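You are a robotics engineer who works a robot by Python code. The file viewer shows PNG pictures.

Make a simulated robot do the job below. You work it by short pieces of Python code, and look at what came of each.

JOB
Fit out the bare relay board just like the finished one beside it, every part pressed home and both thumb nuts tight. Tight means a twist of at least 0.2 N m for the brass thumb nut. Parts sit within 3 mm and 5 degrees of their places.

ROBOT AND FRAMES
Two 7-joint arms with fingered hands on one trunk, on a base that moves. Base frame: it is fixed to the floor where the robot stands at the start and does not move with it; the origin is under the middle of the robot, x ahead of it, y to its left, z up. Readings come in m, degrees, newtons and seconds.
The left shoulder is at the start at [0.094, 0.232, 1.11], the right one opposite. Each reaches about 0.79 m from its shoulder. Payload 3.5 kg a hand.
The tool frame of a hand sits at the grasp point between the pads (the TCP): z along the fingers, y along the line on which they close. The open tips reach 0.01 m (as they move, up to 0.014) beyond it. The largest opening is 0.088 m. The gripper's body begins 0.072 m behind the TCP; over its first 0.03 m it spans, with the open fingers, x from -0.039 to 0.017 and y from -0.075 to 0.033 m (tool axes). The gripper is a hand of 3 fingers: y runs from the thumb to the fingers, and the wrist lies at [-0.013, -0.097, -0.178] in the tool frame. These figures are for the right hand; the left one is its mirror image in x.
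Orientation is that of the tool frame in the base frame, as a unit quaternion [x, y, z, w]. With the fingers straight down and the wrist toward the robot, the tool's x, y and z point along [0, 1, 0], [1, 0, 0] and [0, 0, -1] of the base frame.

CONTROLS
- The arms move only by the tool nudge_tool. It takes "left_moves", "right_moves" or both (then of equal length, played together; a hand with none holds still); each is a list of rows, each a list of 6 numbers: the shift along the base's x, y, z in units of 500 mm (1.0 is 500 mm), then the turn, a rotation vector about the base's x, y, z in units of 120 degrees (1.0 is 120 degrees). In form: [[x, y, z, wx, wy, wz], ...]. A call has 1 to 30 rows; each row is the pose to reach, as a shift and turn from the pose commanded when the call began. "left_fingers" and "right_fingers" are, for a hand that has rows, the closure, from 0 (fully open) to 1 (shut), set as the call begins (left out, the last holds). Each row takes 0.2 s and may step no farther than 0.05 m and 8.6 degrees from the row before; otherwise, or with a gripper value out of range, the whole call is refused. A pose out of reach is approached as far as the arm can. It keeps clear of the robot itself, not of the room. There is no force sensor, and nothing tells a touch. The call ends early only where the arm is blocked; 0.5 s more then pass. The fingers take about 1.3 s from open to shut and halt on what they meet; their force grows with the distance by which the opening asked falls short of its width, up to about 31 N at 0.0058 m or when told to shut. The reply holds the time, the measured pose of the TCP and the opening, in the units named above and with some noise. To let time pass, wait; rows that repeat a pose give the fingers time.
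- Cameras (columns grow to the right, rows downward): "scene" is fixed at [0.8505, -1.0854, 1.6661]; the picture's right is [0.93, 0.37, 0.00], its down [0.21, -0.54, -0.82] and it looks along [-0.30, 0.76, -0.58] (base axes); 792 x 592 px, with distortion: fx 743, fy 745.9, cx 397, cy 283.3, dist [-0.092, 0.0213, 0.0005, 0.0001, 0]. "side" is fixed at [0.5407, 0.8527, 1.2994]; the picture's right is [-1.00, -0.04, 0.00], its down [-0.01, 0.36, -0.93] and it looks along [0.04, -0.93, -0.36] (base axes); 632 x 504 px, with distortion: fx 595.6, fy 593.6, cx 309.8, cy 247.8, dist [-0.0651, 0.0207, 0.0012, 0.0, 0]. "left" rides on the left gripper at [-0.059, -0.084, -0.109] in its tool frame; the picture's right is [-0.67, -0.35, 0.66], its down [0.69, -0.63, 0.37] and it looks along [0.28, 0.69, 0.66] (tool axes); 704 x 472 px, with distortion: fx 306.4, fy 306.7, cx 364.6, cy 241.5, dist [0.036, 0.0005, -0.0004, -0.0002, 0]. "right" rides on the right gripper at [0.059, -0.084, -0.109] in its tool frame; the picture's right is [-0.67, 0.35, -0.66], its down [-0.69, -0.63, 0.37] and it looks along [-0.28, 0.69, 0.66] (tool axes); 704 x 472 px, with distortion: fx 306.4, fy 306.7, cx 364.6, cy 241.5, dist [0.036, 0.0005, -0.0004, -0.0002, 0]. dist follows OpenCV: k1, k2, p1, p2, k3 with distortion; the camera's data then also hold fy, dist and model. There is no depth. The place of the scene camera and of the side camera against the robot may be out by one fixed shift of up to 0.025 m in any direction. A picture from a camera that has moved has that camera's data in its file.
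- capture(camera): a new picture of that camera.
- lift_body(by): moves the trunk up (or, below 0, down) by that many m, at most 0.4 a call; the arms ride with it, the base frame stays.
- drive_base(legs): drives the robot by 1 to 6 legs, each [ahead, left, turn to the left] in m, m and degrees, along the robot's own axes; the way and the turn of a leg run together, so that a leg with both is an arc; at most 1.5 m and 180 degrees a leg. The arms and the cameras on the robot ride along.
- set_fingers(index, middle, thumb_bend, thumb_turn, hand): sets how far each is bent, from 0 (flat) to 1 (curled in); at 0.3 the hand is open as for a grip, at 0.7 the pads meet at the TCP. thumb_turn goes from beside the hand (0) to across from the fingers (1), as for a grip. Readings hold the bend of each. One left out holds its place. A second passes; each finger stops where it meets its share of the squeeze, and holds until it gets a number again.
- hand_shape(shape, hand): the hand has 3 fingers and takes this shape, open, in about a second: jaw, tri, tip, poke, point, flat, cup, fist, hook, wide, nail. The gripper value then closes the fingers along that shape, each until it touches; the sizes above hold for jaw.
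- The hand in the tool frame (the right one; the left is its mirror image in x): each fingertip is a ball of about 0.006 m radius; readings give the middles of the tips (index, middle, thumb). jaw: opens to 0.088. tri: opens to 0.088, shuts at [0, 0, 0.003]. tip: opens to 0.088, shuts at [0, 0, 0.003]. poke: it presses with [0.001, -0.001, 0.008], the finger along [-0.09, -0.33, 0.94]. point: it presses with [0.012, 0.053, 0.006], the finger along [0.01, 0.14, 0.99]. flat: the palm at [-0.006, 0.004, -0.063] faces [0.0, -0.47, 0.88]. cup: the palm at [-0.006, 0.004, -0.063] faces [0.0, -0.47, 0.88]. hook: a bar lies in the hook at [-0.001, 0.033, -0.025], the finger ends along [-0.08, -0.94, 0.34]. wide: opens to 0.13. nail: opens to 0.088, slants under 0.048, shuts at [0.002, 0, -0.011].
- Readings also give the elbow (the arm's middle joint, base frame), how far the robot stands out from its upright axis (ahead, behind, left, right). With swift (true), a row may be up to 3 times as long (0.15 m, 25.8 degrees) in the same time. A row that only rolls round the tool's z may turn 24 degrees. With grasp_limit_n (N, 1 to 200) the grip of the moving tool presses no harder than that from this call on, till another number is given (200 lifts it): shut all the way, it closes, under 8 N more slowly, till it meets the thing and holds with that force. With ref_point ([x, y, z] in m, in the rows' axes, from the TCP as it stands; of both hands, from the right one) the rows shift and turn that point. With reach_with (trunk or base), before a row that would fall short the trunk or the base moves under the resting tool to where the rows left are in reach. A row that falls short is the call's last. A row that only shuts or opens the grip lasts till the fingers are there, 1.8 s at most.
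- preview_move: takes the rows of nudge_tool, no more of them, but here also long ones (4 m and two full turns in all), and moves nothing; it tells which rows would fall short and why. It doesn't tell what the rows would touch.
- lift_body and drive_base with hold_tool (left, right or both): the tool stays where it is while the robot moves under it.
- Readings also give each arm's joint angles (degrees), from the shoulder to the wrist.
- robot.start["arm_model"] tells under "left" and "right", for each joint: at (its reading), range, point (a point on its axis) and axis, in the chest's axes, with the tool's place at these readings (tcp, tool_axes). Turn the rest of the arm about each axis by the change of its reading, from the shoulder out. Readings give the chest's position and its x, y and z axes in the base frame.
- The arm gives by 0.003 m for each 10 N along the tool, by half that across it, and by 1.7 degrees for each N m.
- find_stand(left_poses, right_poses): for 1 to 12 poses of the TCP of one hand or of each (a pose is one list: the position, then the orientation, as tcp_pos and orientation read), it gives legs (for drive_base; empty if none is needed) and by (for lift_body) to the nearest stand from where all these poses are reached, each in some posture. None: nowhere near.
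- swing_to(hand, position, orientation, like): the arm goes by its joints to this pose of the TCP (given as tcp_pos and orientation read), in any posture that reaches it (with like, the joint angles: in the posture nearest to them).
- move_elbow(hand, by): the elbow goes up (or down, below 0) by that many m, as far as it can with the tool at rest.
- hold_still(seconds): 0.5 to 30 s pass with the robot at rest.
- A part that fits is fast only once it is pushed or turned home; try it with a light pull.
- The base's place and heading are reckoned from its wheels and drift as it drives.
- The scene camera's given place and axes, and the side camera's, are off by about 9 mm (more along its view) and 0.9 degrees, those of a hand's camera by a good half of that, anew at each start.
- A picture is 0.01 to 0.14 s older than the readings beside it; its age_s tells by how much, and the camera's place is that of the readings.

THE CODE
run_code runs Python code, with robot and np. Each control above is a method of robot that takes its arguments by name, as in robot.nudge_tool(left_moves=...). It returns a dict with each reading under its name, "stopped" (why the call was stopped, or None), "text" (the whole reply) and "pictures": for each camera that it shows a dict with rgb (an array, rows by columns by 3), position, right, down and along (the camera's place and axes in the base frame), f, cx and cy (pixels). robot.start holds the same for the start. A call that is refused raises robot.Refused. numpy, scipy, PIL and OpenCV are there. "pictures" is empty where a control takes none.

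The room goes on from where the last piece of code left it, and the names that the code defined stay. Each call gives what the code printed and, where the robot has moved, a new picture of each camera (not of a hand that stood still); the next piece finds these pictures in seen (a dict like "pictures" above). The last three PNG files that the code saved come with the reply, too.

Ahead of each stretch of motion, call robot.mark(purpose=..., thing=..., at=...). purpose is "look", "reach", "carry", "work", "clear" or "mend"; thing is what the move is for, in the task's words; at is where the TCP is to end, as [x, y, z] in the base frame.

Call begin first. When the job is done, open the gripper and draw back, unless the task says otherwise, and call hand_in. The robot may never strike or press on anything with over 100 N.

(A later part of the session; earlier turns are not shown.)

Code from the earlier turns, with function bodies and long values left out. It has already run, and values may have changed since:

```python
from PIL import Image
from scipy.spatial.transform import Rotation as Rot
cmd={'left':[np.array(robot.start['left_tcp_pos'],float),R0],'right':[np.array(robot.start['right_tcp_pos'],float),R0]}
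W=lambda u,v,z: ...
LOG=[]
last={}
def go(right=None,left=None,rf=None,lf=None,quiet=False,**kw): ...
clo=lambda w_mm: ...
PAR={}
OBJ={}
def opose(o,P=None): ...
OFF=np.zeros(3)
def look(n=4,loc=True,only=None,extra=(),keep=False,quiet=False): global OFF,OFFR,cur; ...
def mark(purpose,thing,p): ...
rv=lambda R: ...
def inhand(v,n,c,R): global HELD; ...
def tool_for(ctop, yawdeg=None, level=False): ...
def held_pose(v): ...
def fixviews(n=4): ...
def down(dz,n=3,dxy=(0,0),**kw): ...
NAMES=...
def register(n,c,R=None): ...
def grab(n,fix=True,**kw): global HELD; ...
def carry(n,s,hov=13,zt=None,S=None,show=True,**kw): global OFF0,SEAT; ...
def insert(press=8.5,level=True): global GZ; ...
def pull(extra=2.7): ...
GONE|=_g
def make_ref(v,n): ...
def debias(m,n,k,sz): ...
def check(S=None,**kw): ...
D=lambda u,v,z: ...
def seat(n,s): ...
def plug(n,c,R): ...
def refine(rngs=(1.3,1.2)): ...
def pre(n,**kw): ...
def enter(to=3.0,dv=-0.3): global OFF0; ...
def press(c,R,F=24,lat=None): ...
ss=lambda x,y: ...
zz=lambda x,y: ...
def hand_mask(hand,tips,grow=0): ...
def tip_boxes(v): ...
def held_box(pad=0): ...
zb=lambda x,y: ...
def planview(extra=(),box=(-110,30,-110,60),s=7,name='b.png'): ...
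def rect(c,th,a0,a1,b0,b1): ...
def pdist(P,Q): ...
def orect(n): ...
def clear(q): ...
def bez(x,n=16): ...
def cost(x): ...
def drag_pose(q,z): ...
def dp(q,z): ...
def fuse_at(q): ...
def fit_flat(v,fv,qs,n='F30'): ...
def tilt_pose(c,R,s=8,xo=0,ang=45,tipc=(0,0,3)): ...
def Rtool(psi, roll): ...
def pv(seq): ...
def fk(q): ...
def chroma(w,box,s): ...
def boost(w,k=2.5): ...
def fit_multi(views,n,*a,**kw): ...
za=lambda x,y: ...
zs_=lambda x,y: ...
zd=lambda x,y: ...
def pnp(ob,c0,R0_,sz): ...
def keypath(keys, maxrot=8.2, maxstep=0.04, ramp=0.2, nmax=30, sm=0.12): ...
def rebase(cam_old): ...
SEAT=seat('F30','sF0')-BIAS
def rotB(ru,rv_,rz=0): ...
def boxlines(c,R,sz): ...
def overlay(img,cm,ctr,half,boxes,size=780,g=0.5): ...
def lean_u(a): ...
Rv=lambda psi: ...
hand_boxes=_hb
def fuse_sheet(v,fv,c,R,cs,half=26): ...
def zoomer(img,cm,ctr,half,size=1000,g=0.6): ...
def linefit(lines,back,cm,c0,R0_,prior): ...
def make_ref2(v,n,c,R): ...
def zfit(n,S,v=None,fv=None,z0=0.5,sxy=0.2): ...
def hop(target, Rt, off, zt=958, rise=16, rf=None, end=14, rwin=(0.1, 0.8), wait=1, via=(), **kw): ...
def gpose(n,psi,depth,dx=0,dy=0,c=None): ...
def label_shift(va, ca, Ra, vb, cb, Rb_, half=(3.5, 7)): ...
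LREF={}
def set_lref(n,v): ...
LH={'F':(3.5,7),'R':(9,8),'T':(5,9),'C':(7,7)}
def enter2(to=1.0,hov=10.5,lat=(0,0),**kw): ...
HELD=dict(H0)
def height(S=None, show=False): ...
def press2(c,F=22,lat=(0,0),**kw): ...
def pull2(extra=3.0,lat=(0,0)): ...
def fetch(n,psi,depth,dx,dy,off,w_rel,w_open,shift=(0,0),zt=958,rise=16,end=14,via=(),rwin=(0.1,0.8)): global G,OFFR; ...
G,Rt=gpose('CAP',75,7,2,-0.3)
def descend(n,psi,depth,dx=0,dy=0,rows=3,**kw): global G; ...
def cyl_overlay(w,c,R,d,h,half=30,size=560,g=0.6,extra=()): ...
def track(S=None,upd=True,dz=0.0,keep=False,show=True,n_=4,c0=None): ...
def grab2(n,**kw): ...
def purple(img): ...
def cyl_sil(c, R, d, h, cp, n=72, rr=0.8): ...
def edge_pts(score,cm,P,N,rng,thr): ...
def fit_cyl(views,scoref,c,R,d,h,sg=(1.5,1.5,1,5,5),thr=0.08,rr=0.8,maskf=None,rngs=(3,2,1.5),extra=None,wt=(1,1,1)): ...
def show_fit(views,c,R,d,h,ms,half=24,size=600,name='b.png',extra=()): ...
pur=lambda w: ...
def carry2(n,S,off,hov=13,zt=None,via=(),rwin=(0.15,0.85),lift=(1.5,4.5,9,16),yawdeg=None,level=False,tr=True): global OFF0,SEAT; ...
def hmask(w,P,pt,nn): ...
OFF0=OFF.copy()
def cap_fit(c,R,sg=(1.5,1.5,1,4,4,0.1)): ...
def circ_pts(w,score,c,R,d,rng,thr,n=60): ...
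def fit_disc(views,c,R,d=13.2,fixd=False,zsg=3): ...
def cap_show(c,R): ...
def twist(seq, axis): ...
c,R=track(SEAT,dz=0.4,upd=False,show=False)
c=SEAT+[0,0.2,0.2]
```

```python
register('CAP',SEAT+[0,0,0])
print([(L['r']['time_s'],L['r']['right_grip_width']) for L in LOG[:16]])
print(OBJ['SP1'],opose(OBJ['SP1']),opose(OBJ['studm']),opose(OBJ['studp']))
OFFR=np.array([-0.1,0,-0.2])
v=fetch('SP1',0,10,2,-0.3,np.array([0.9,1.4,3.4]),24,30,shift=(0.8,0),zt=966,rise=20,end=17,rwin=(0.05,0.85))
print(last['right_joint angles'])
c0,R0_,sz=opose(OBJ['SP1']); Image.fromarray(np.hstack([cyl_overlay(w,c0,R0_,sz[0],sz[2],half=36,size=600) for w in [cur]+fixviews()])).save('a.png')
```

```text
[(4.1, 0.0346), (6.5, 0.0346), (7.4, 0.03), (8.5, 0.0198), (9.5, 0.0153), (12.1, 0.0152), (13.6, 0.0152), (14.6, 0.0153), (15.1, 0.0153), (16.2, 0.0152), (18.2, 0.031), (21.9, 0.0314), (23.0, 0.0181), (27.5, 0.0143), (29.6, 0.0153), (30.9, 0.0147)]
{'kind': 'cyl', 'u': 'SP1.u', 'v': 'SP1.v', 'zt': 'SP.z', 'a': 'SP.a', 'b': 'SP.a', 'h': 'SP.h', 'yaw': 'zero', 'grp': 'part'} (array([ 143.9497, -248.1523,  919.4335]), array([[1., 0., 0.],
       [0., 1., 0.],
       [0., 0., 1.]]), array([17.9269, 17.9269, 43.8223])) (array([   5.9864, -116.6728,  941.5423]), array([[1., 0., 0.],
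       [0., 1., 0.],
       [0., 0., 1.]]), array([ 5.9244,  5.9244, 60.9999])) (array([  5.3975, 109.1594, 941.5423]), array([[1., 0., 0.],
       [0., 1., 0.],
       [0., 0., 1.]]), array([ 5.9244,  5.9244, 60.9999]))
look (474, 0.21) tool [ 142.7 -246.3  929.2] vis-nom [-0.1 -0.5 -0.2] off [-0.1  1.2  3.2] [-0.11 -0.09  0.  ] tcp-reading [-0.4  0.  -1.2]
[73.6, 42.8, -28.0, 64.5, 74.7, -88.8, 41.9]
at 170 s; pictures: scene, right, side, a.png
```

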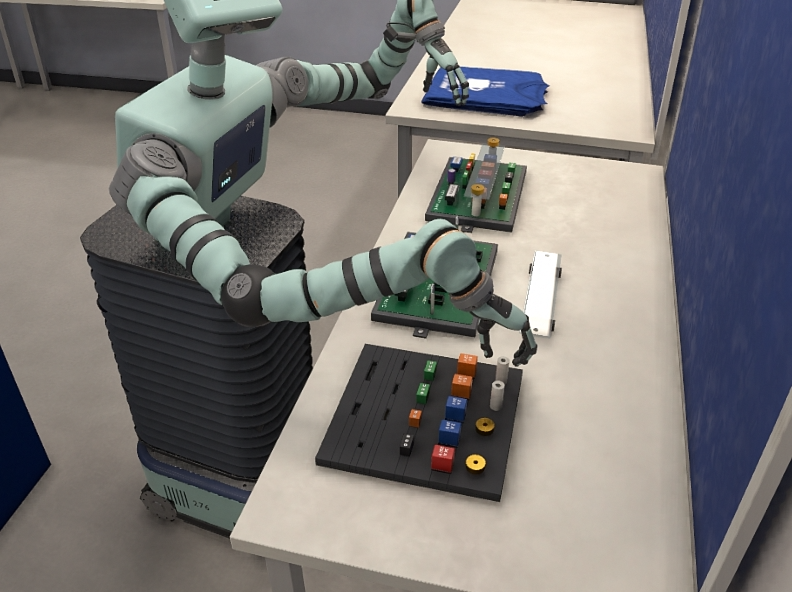

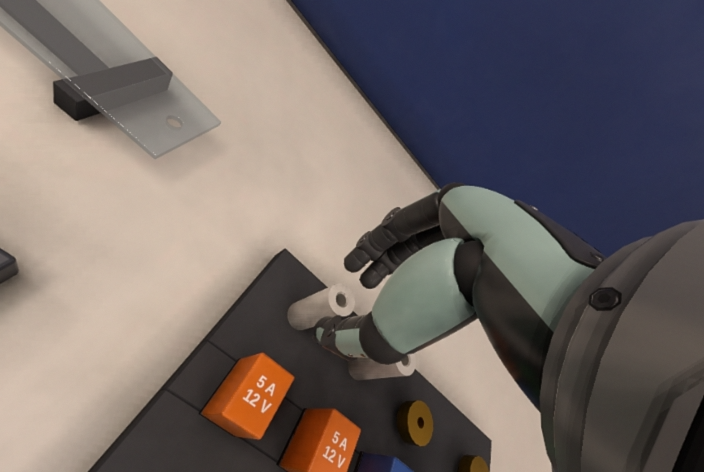

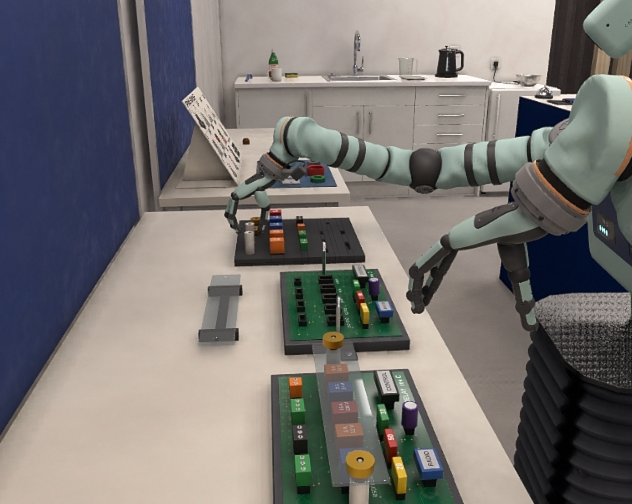

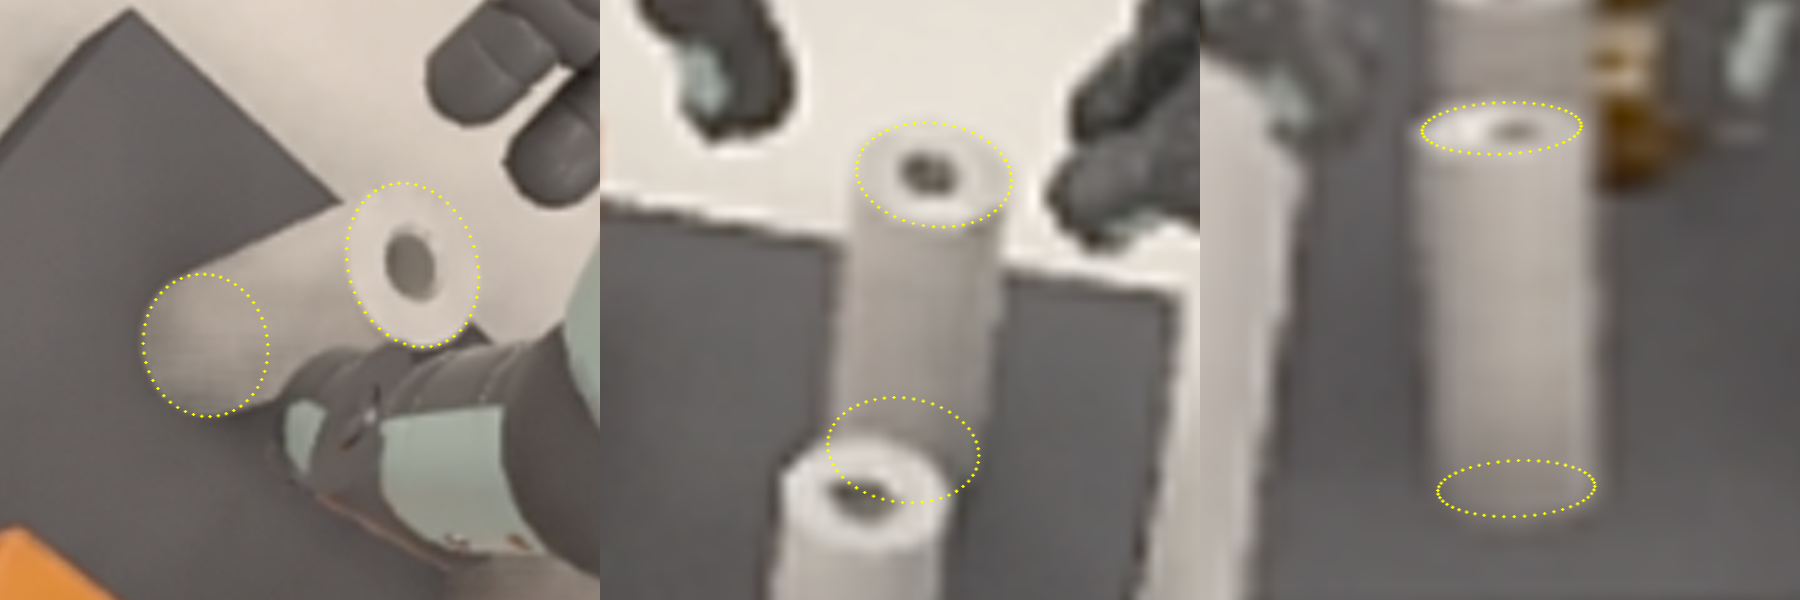

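```python
LH['S']=(6,6)
descend('SP1',0,12,1.8,0,rows=4); make_ref(cur,'SP1')
def grab3(n,w,lim):
    c0,R0_=opose(OBJ[n])[:2]; inhand(cur,n,c0,R0_); e=G-cur['t']; p,Q=cmd['right']
    e=e*[1,1,0] if np.abs(e[:2]).max()>0.6 else e*0
    go(right=[(p+D(*e),Q)]*(2 if e.any() else 1),rf=clo(w),quiet=True,grasp_limit_n=lim); GONE.add(n)
    v=look(extra=[held_box()],quiet=True); inhand(v,n,c0,R0_); print('  w',last['right_grip_width'],last['right_fingertips'],last['right_bend']); return c0,R0_
def cyl_check(S=None,sg=(1.5,1.5,0.5,3,3,0.1),keep=False,name='a.png',half=36,extra=()):
    n=HELD['n']; v=look(n=8,extra=[held_box()],keep=keep,quiet=True); fv=fixviews(10); c0,R=held_pose(v); c=c0; sz=opose(OBJ[n])[2]
    for rn in((3,2,1.5),(1.5,1.2)): c,R,cnt,e=fit_multi([v]+fv,n,c,R,hb=hand_boxes(v),sg=sg,rngs=rn)
    inhand(v,n,c,R); b=c-R[:,2]*sz[2]
    print('  tool',np.round(v['t'],1),'off',np.round(OFF,1),'| slip',np.round(c-c0,1),'rot',np.round(rv(R),1),cnt,e,'| in hand',np.round(HELD['c'],1),'' if S is None else '| top %s bottom %s'%(np.round(c-S,1),np.round(b[:2]-S[:2],2)))
    Image.fromarray(np.hstack([cyl_overlay(w,c,R,sz[0],sz[2],half=half,size=600,extra=extra) for w in [v]+fv])).save(name); return c,R
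grab3('SP1',10,10); c,R=cyl_check()
```

```text
SP1 [ 144.  -248.   920.3] [18. 18. 44.] 0.0 miss [ 0.3 -0.1 -0.3] off [0.5 1.3 3.1] [-0.1 -0.2  0.2]
  w 0.0136 [[0.0046, 0.0102, 0.0027], [-0.0086, 0.0113, 0.003], [0.0, -0.0127, 0.0015]] [0.67, 0.66, 0.63, 1.0]
  tool [ 144.3 -246.5  910.7] off [0.2 1.2 3.4] | slip [ 0.1 -0.7  0.6] rot [0.1 0.7 0. ] {'right': 31, 'scene': 41, 'side': 41} 0.07 | in hand [ -2.1  -0.3 -10.2]
at 172 s; pictures: scene, right, side, a.png
```

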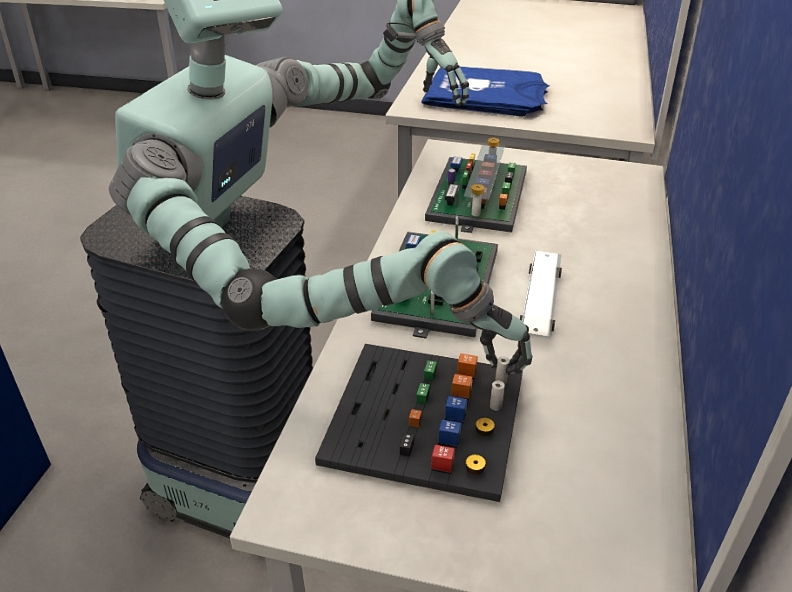

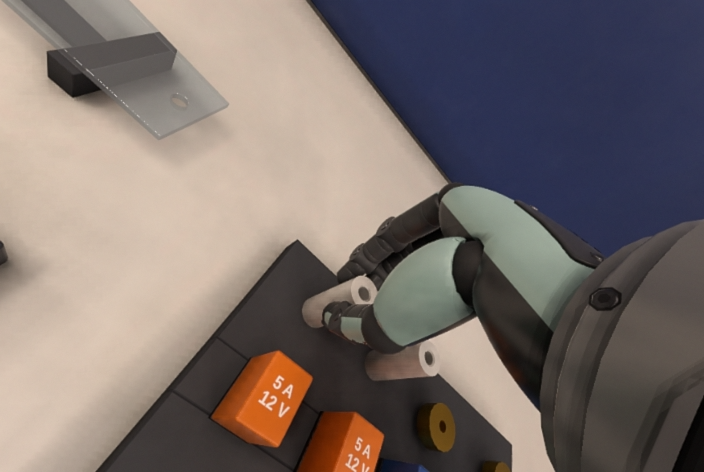

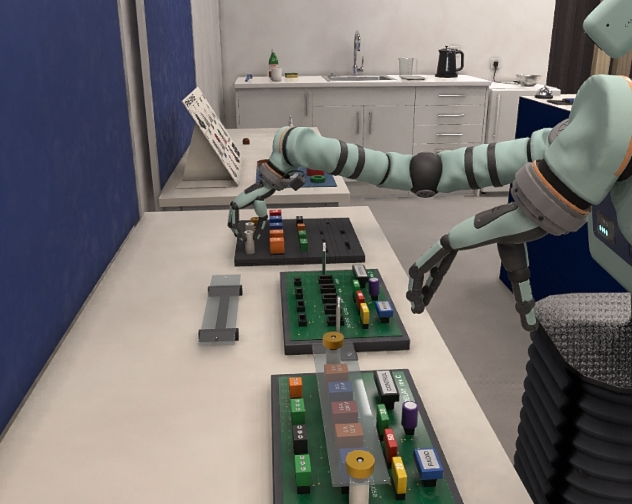

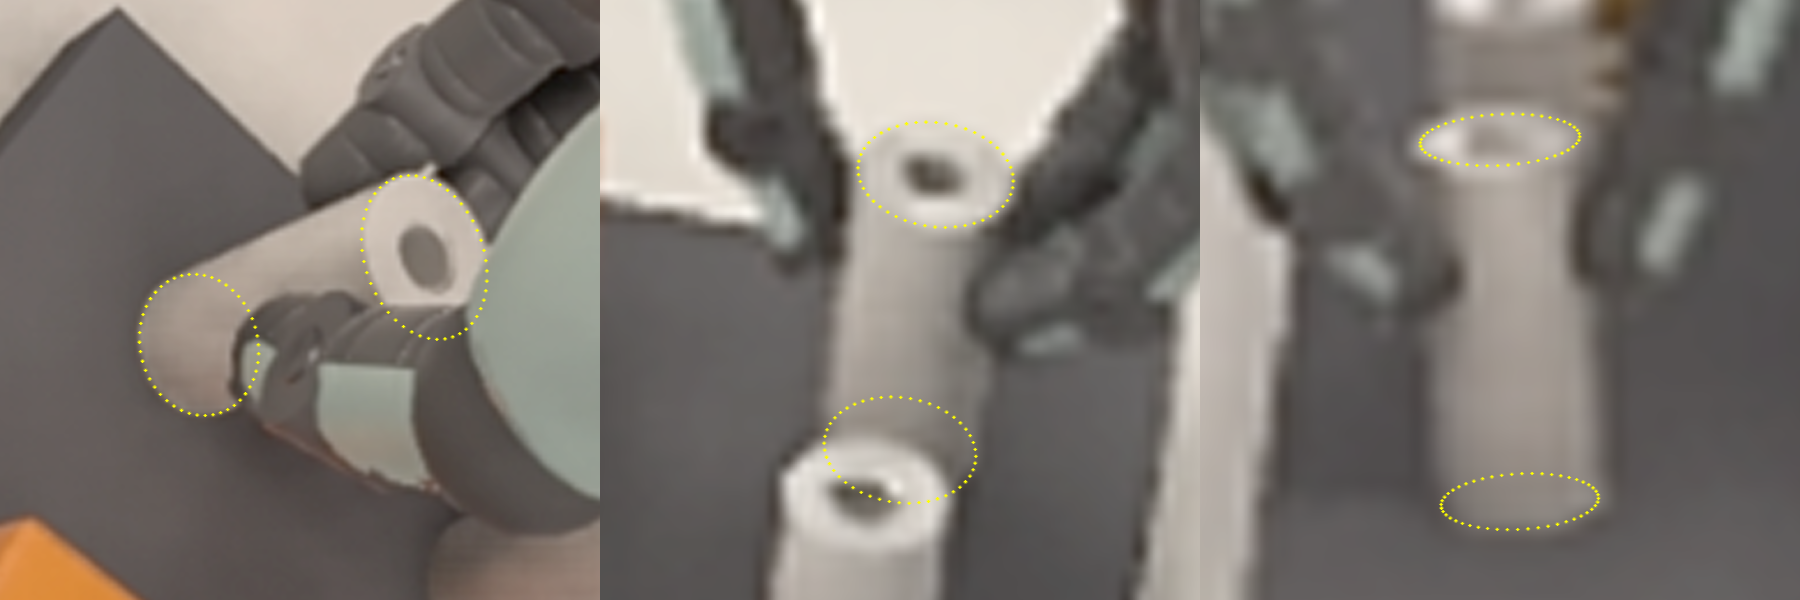

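```python
def stud(n): return np.array([PAR[OBJ[n]['u']],PAR[OBJ[n]['v']],PAR[OBJ[n]['zt']]])
S=stud('studm'); S[2]=PAR['zpcb']+44.0
carry2('SP1',S,np.array([-0.1,0.9,3.2]),hov=64.5,zt=989,lift=(2,7,16),tr=False,level=True)
c,R=cyl_check(S,keep=True,extra=[(stud('studm'),np.eye(3),5.9,0,(255,0,0))],half=40); OFF0=OFF.copy(); print(last['right_fingertips'],last['right_bend'],last['right_joint angles'])
```

```text
tool [   6.5 -113.9  980.8] off [0.1 1.6 4.3] | slip [-0.3 -0.4 -0.3] rot [ 0.5  0.5 -0.2] {'right': 28, 'scene': 50, 'side': 46} 0.08 | in hand [-2.6 -0.6 -9.9] | top [-0.   0.2 65.3] bottom [-0.4   0.62]
[[0.0061, 0.0091, 0.0025], [-0.0086, 0.0113, 0.003], [0.0, -0.0127, 0.0015]] [0.67, 0.66, 0.64, 1.0] [72.3, 48.5, -34.3, 109.6, 90.4, -118.6, 91.7]
at 175 s; pictures: scene, right, side, a.png
```

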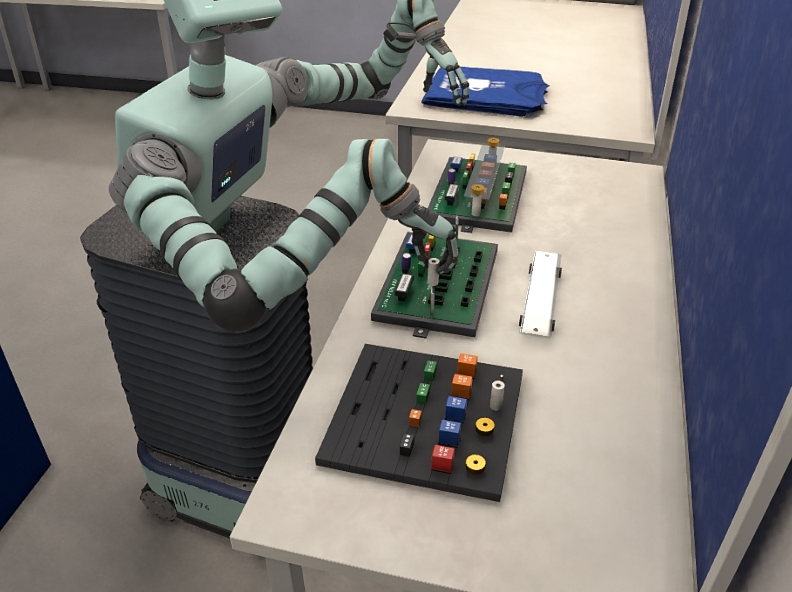

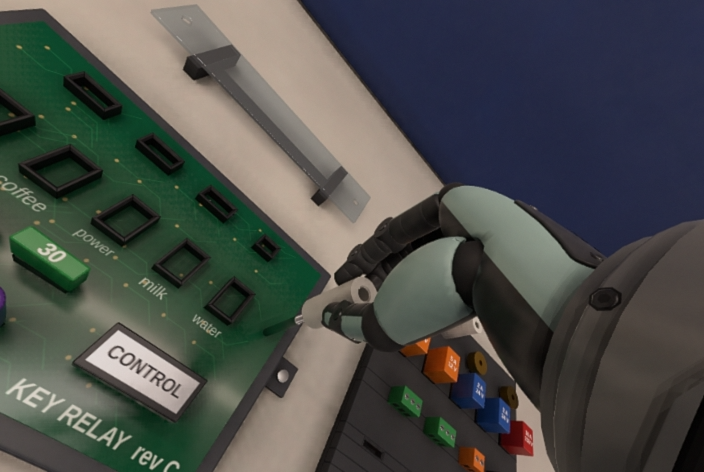

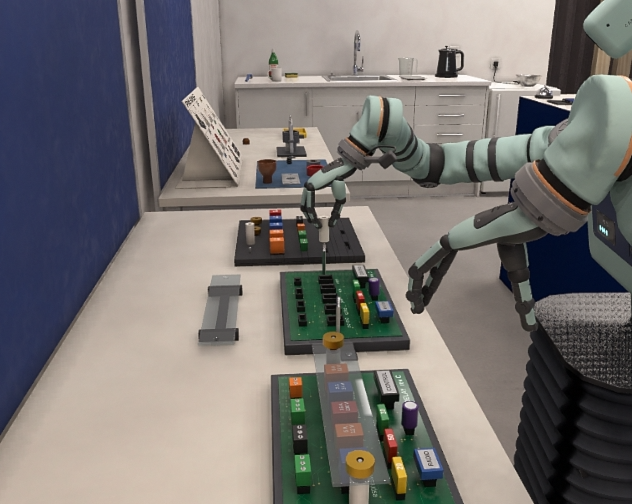

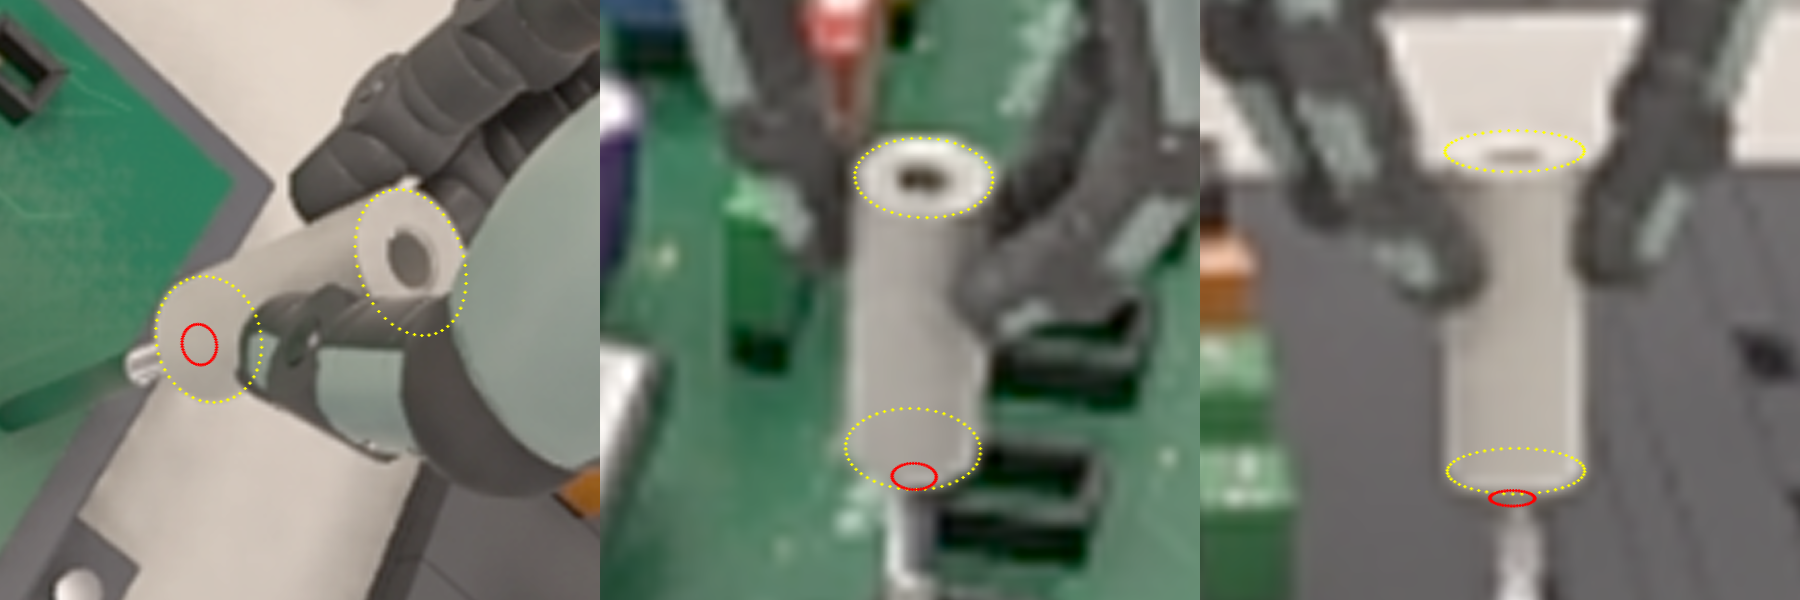

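```python
mark('carry',NAMES['SP1'],tool_for(SEAT)[0])
p,Q=cmd['right']; go(right=[(p+D(0.1,-0.6,-z),Q) for z in(1.5,4,7,10.5)],quiet=True)
c,R=cyl_check(S,half=40,extra=[(stud('studm'),np.eye(3),5.9,0,(255,0,0))])
```

```text
tool [   6.8 -114.8  969.1] off [0.4 1.3 3.1] | slip [-0.2 -0.9  0.3] rot [ 1.5  0.8 -0.2] {'right': 29, 'scene': 46, 'side': 47} 0.06 | in hand [ -3.5  -0.7 -10.3] | top [ 0.2 -1.6 54. ] bottom [-0.4  -0.39]
at 176 s; pictures: scene, right, side, a.png
```

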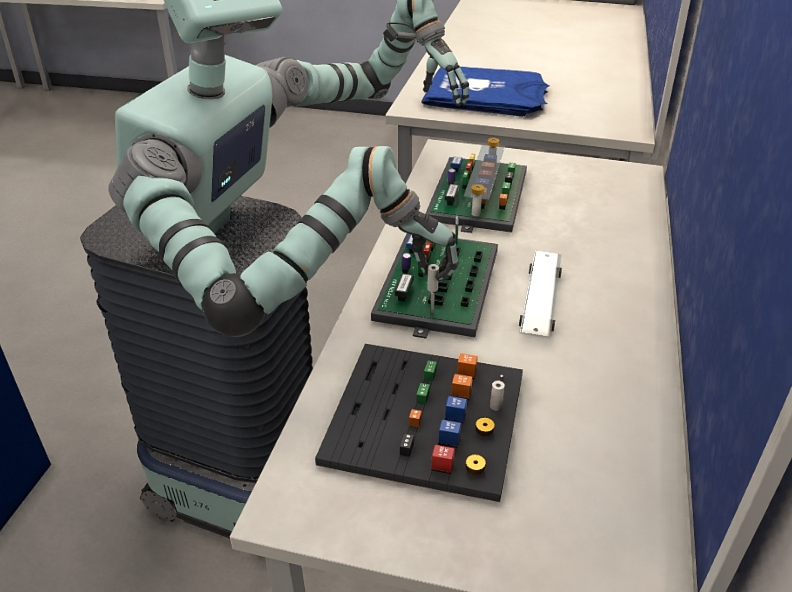

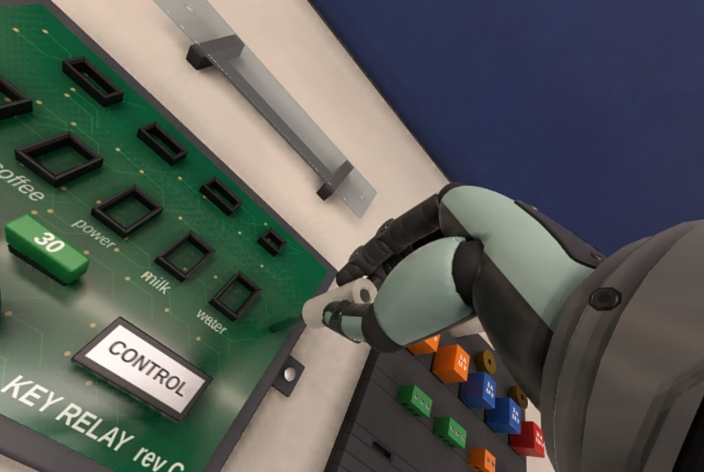

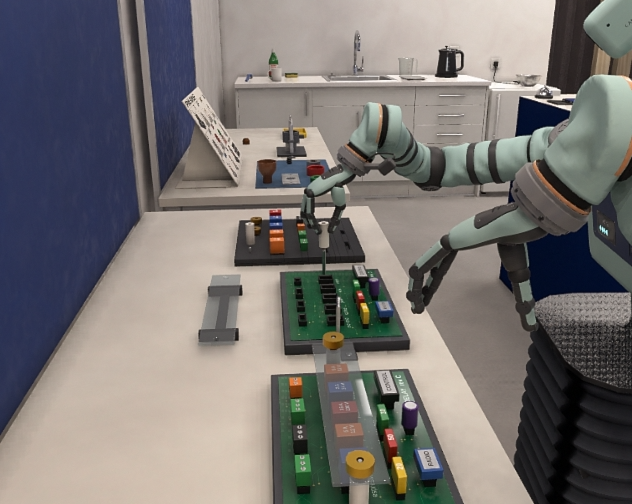

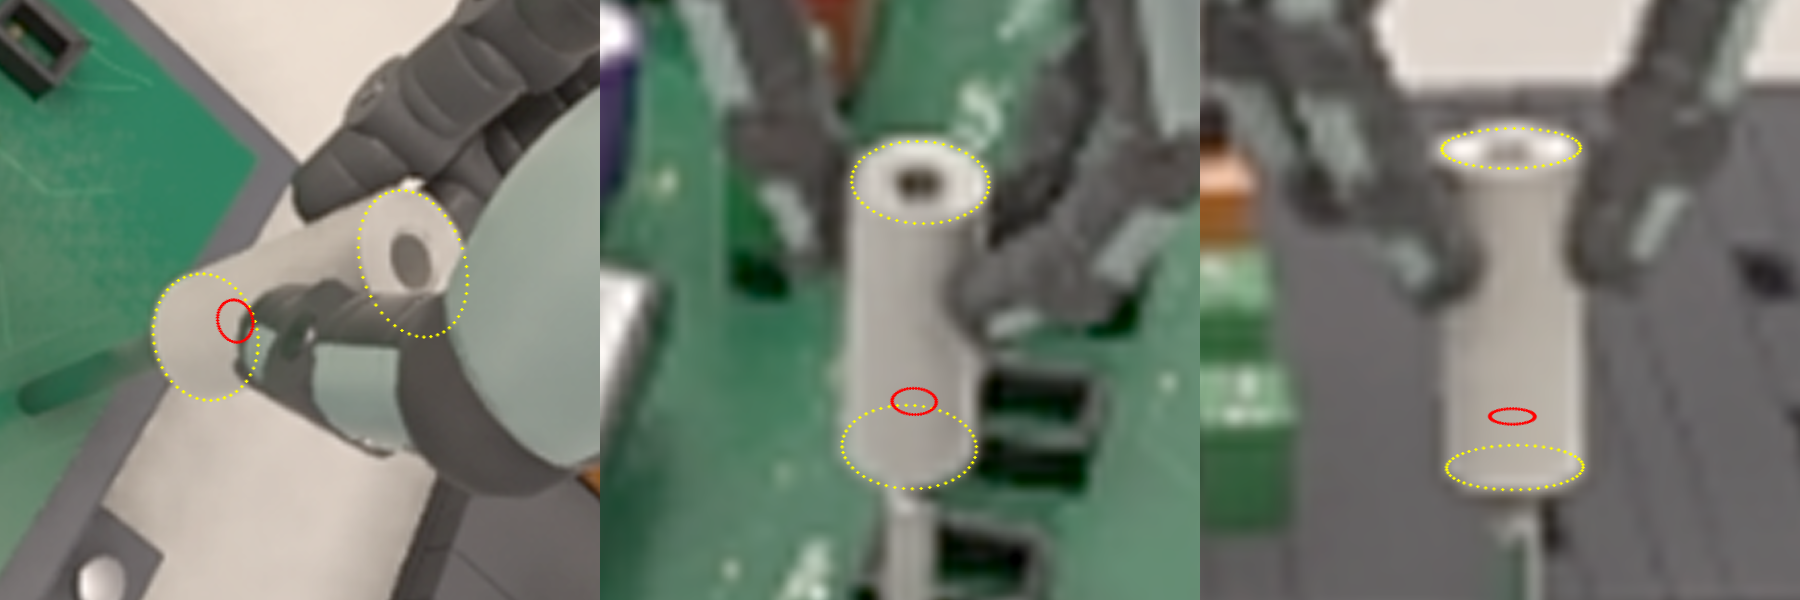

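```python
OFF0=OFF.copy(); h=c[2]-SEAT[2]
p,Q=cmd['right']; go(right=[(p+D(-0.3,0.8,-z),Q) for z in(4,13,25,37,46,h-2.5,h+0.8,h+3.8)],quiet=True)
HELD['c']=HELD['c']+[0,0,-0.7]
c,R=cyl_check(S,half=40,sg=(1,1,1.5,2,2,0.1),extra=[(stud('studm'),np.eye(3),5.9,0,(255,0,0))]); print('push',(OFF[2]-OFF0[2])/0.3)
```

```text
tool [   6.2 -113.6  912.8] off [0.  1.7 4.6] | slip [-0.3  0.5  1.5] rot [-0.1 -0.1 -0.1] {'right': 29, 'scene': 49, 'side': 45} 0.07 | in hand [ -2.9  -1.  -12.5] | top [-0.8  0.2 -0. ] bottom [-0.7   0.11]
push 5.089159755702137
at 178 s; pictures: scene, right, side, a.png
```

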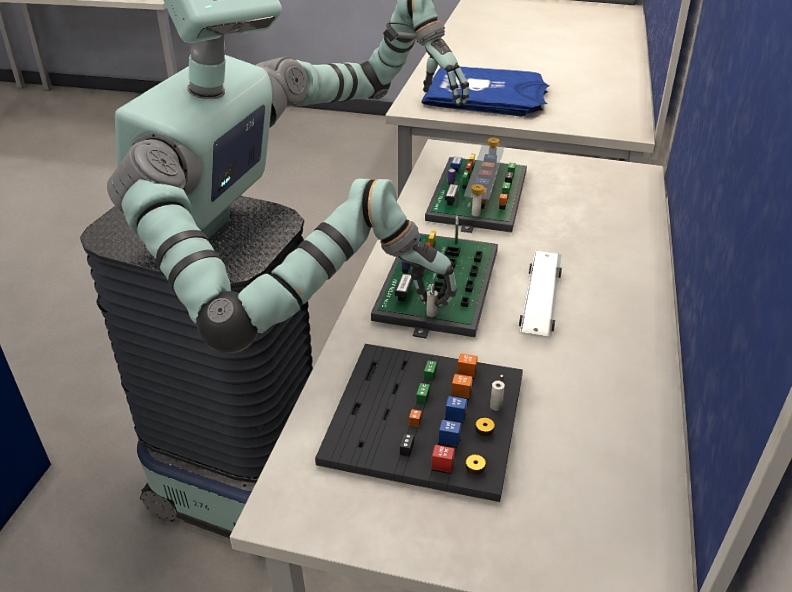

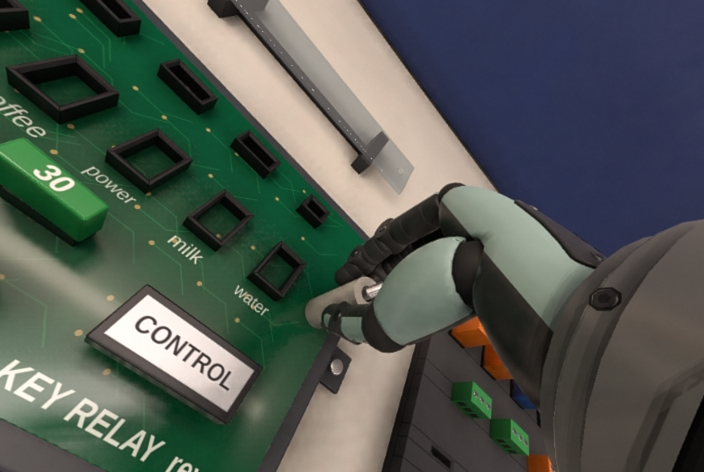

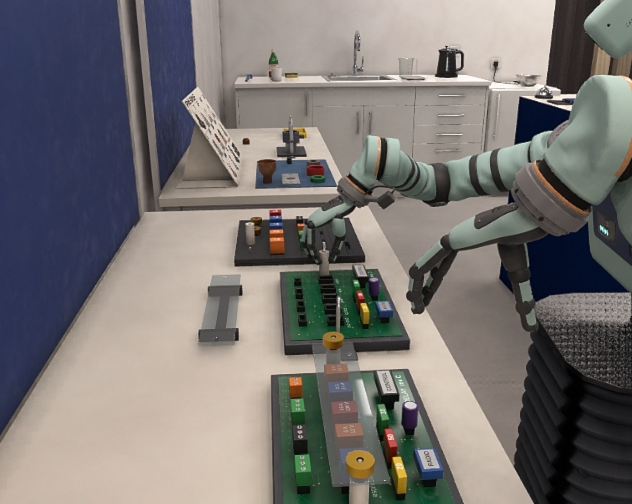

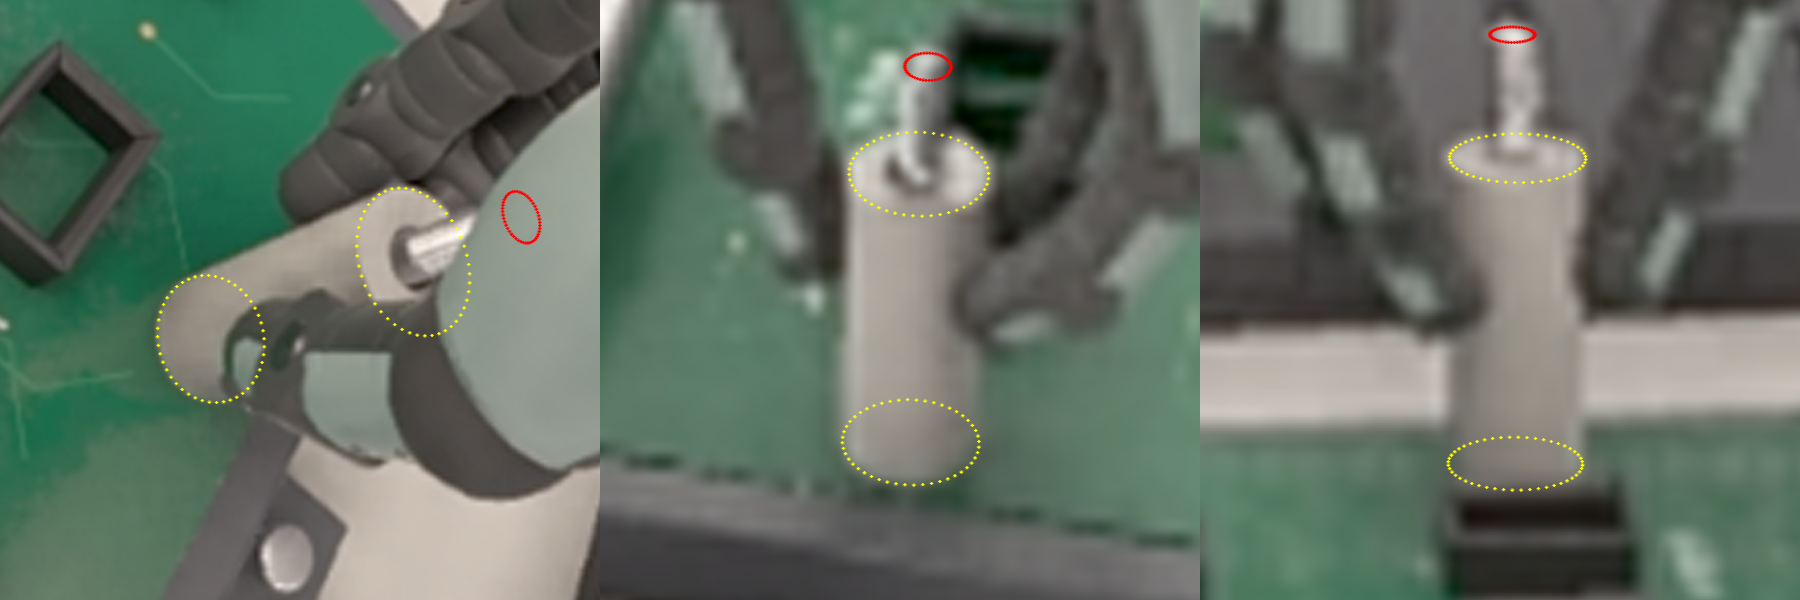

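```python
register('SP1',c)
v=fetch('SP2',0,12,1.8,0,np.array([0.3,1.3,3.2]),26,30,zt=975,rise=40,end=19)
descend('SP2',0,12,1.8,0,rows=4); make_ref(cur,'SP2')
grab3('SP2',9.5,10); c,R=cyl_check()
```

```text
look (638, 0.19) tool [ 143.3 -301.1  930.7] vis-nom [-1.2  1.  -0.2] off [-0.3  1.4  3.7] [-0.12 -0.25  0.11] tcp-reading [-1.4 -0.4 -1.2]
   SP2 [ 144.1 -303.2  920.2] [18.  18.  44.1] 0.0 miss [ 0.3  0.8 -1.1] off [0.2 1.9 3.2] [-0.  -0.  -0.2]
  w 0.0135 [[0.005, 0.0099, 0.0023], [-0.0092, 0.0118, 0.0035], [0.0001, -0.012, 0.002]] [0.67, 0.65, 0.63, 1.0]
  tool [ 143.9 -301.1  910.6] off [0.1 2.1 3.4] | slip [-0.2 -1.1  0.9] rot [1.3 0.5 0. ] {'right': 30, 'scene': 55, 'side': 41} 0.08 | in hand [ -3.2  -0.  -10.6]
at 185 s; pictures: scene, right, side, a.png
```

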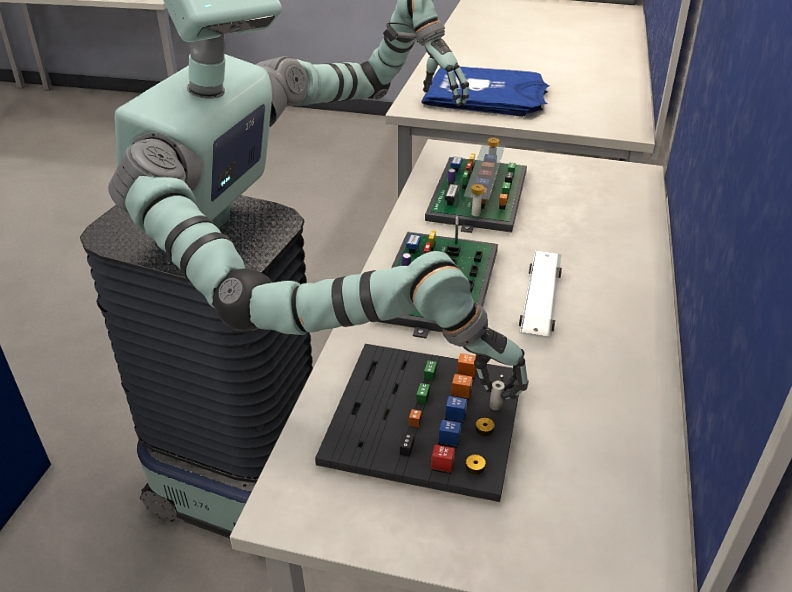

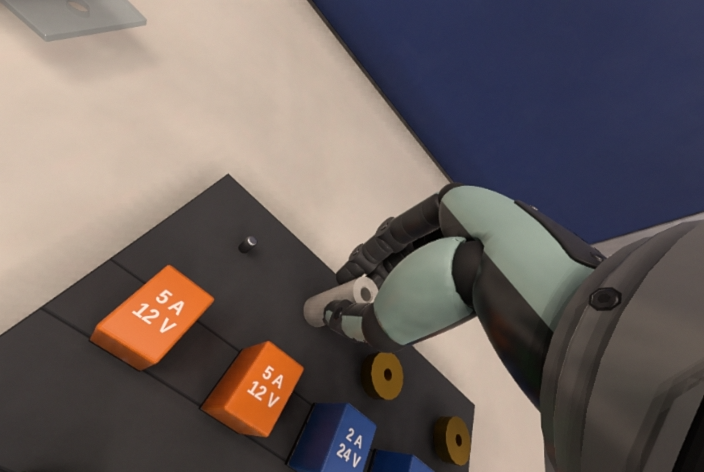

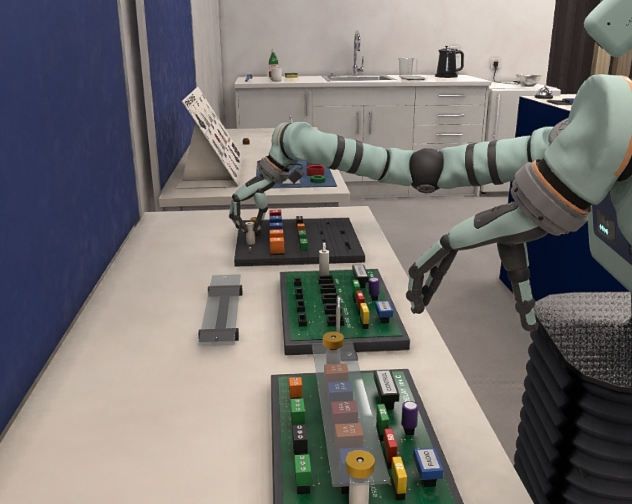

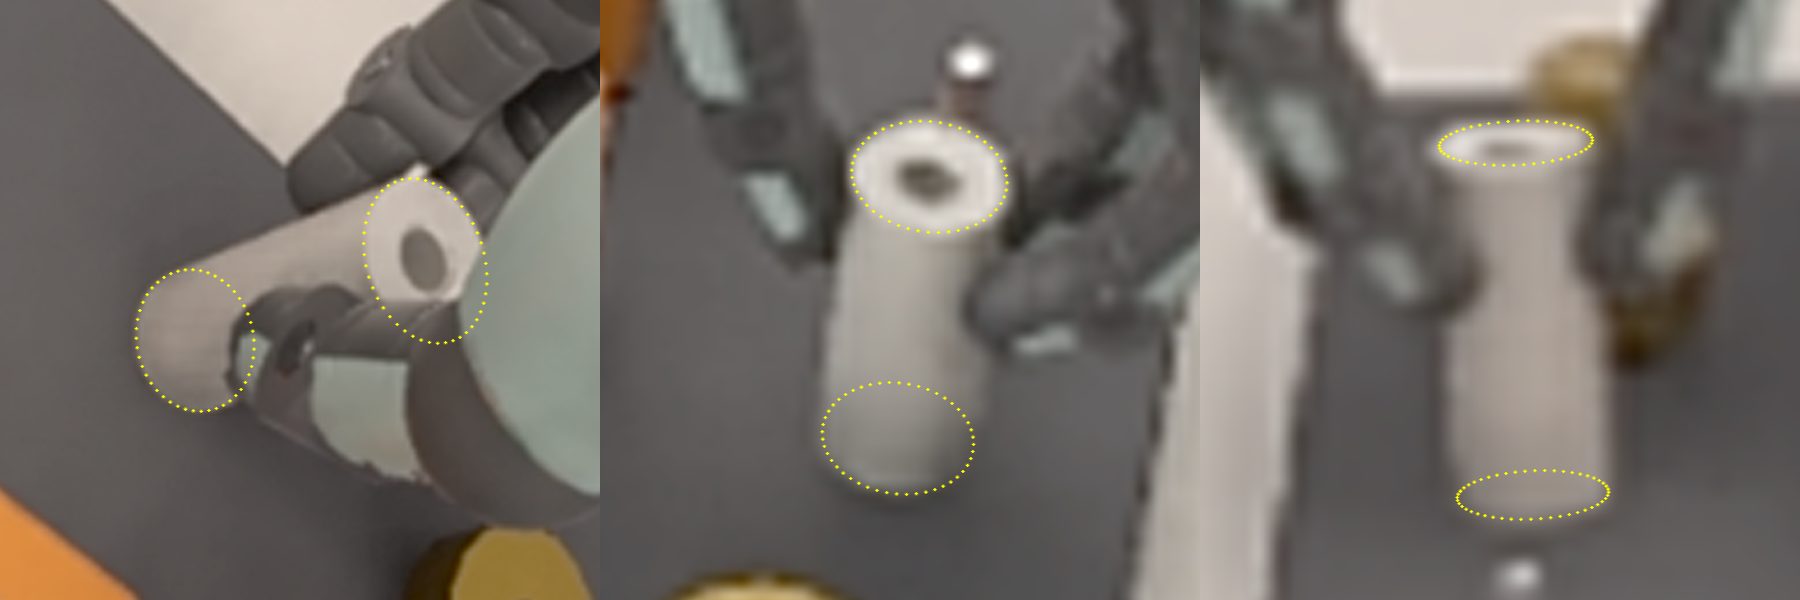

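```python
S=stud('studp'); S[2]=PAR['zpcb']+44.0
HELD['c']=HELD['c']+[0.3,0,0.4]
carry2('SP2',S,np.array([0.0,1.2,3.6]),hov=64.5,zt=989,lift=(2,6,12,22),tr=False,level=True)
c,R=cyl_check(S,keep=True,extra=[(stud('studp'),np.eye(3),5.9,0,(255,0,0))],half=40); OFF0=OFF.copy(); print(last['right_fingertips'],last['right_bend'],last['right_joint angles'])
```

```text
tool [  6.2 110.7 979.4] off [0.7 0.  3.6] | slip [-0.4 -1.   0.1] rot [ 0.6 -0.1  0.2] {'right': 30, 'scene': 45, 'side': 56} 0.11 | in hand [ -3.8  -0.4 -10.3] | top [ 0.3 -2.1 64.6] bottom [ 0.36 -1.68]
[[0.0054, 0.0091, 0.0028], [-0.0092, 0.0118, 0.0035], [0.0001, -0.012, 0.002]] [0.68, 0.65, 0.65, 1.0] [90.8, 16.1, -49.8, 88.9, 85.0, -127.6, 112.3]
at 190 s; pictures: scene, right, side, a.png
```

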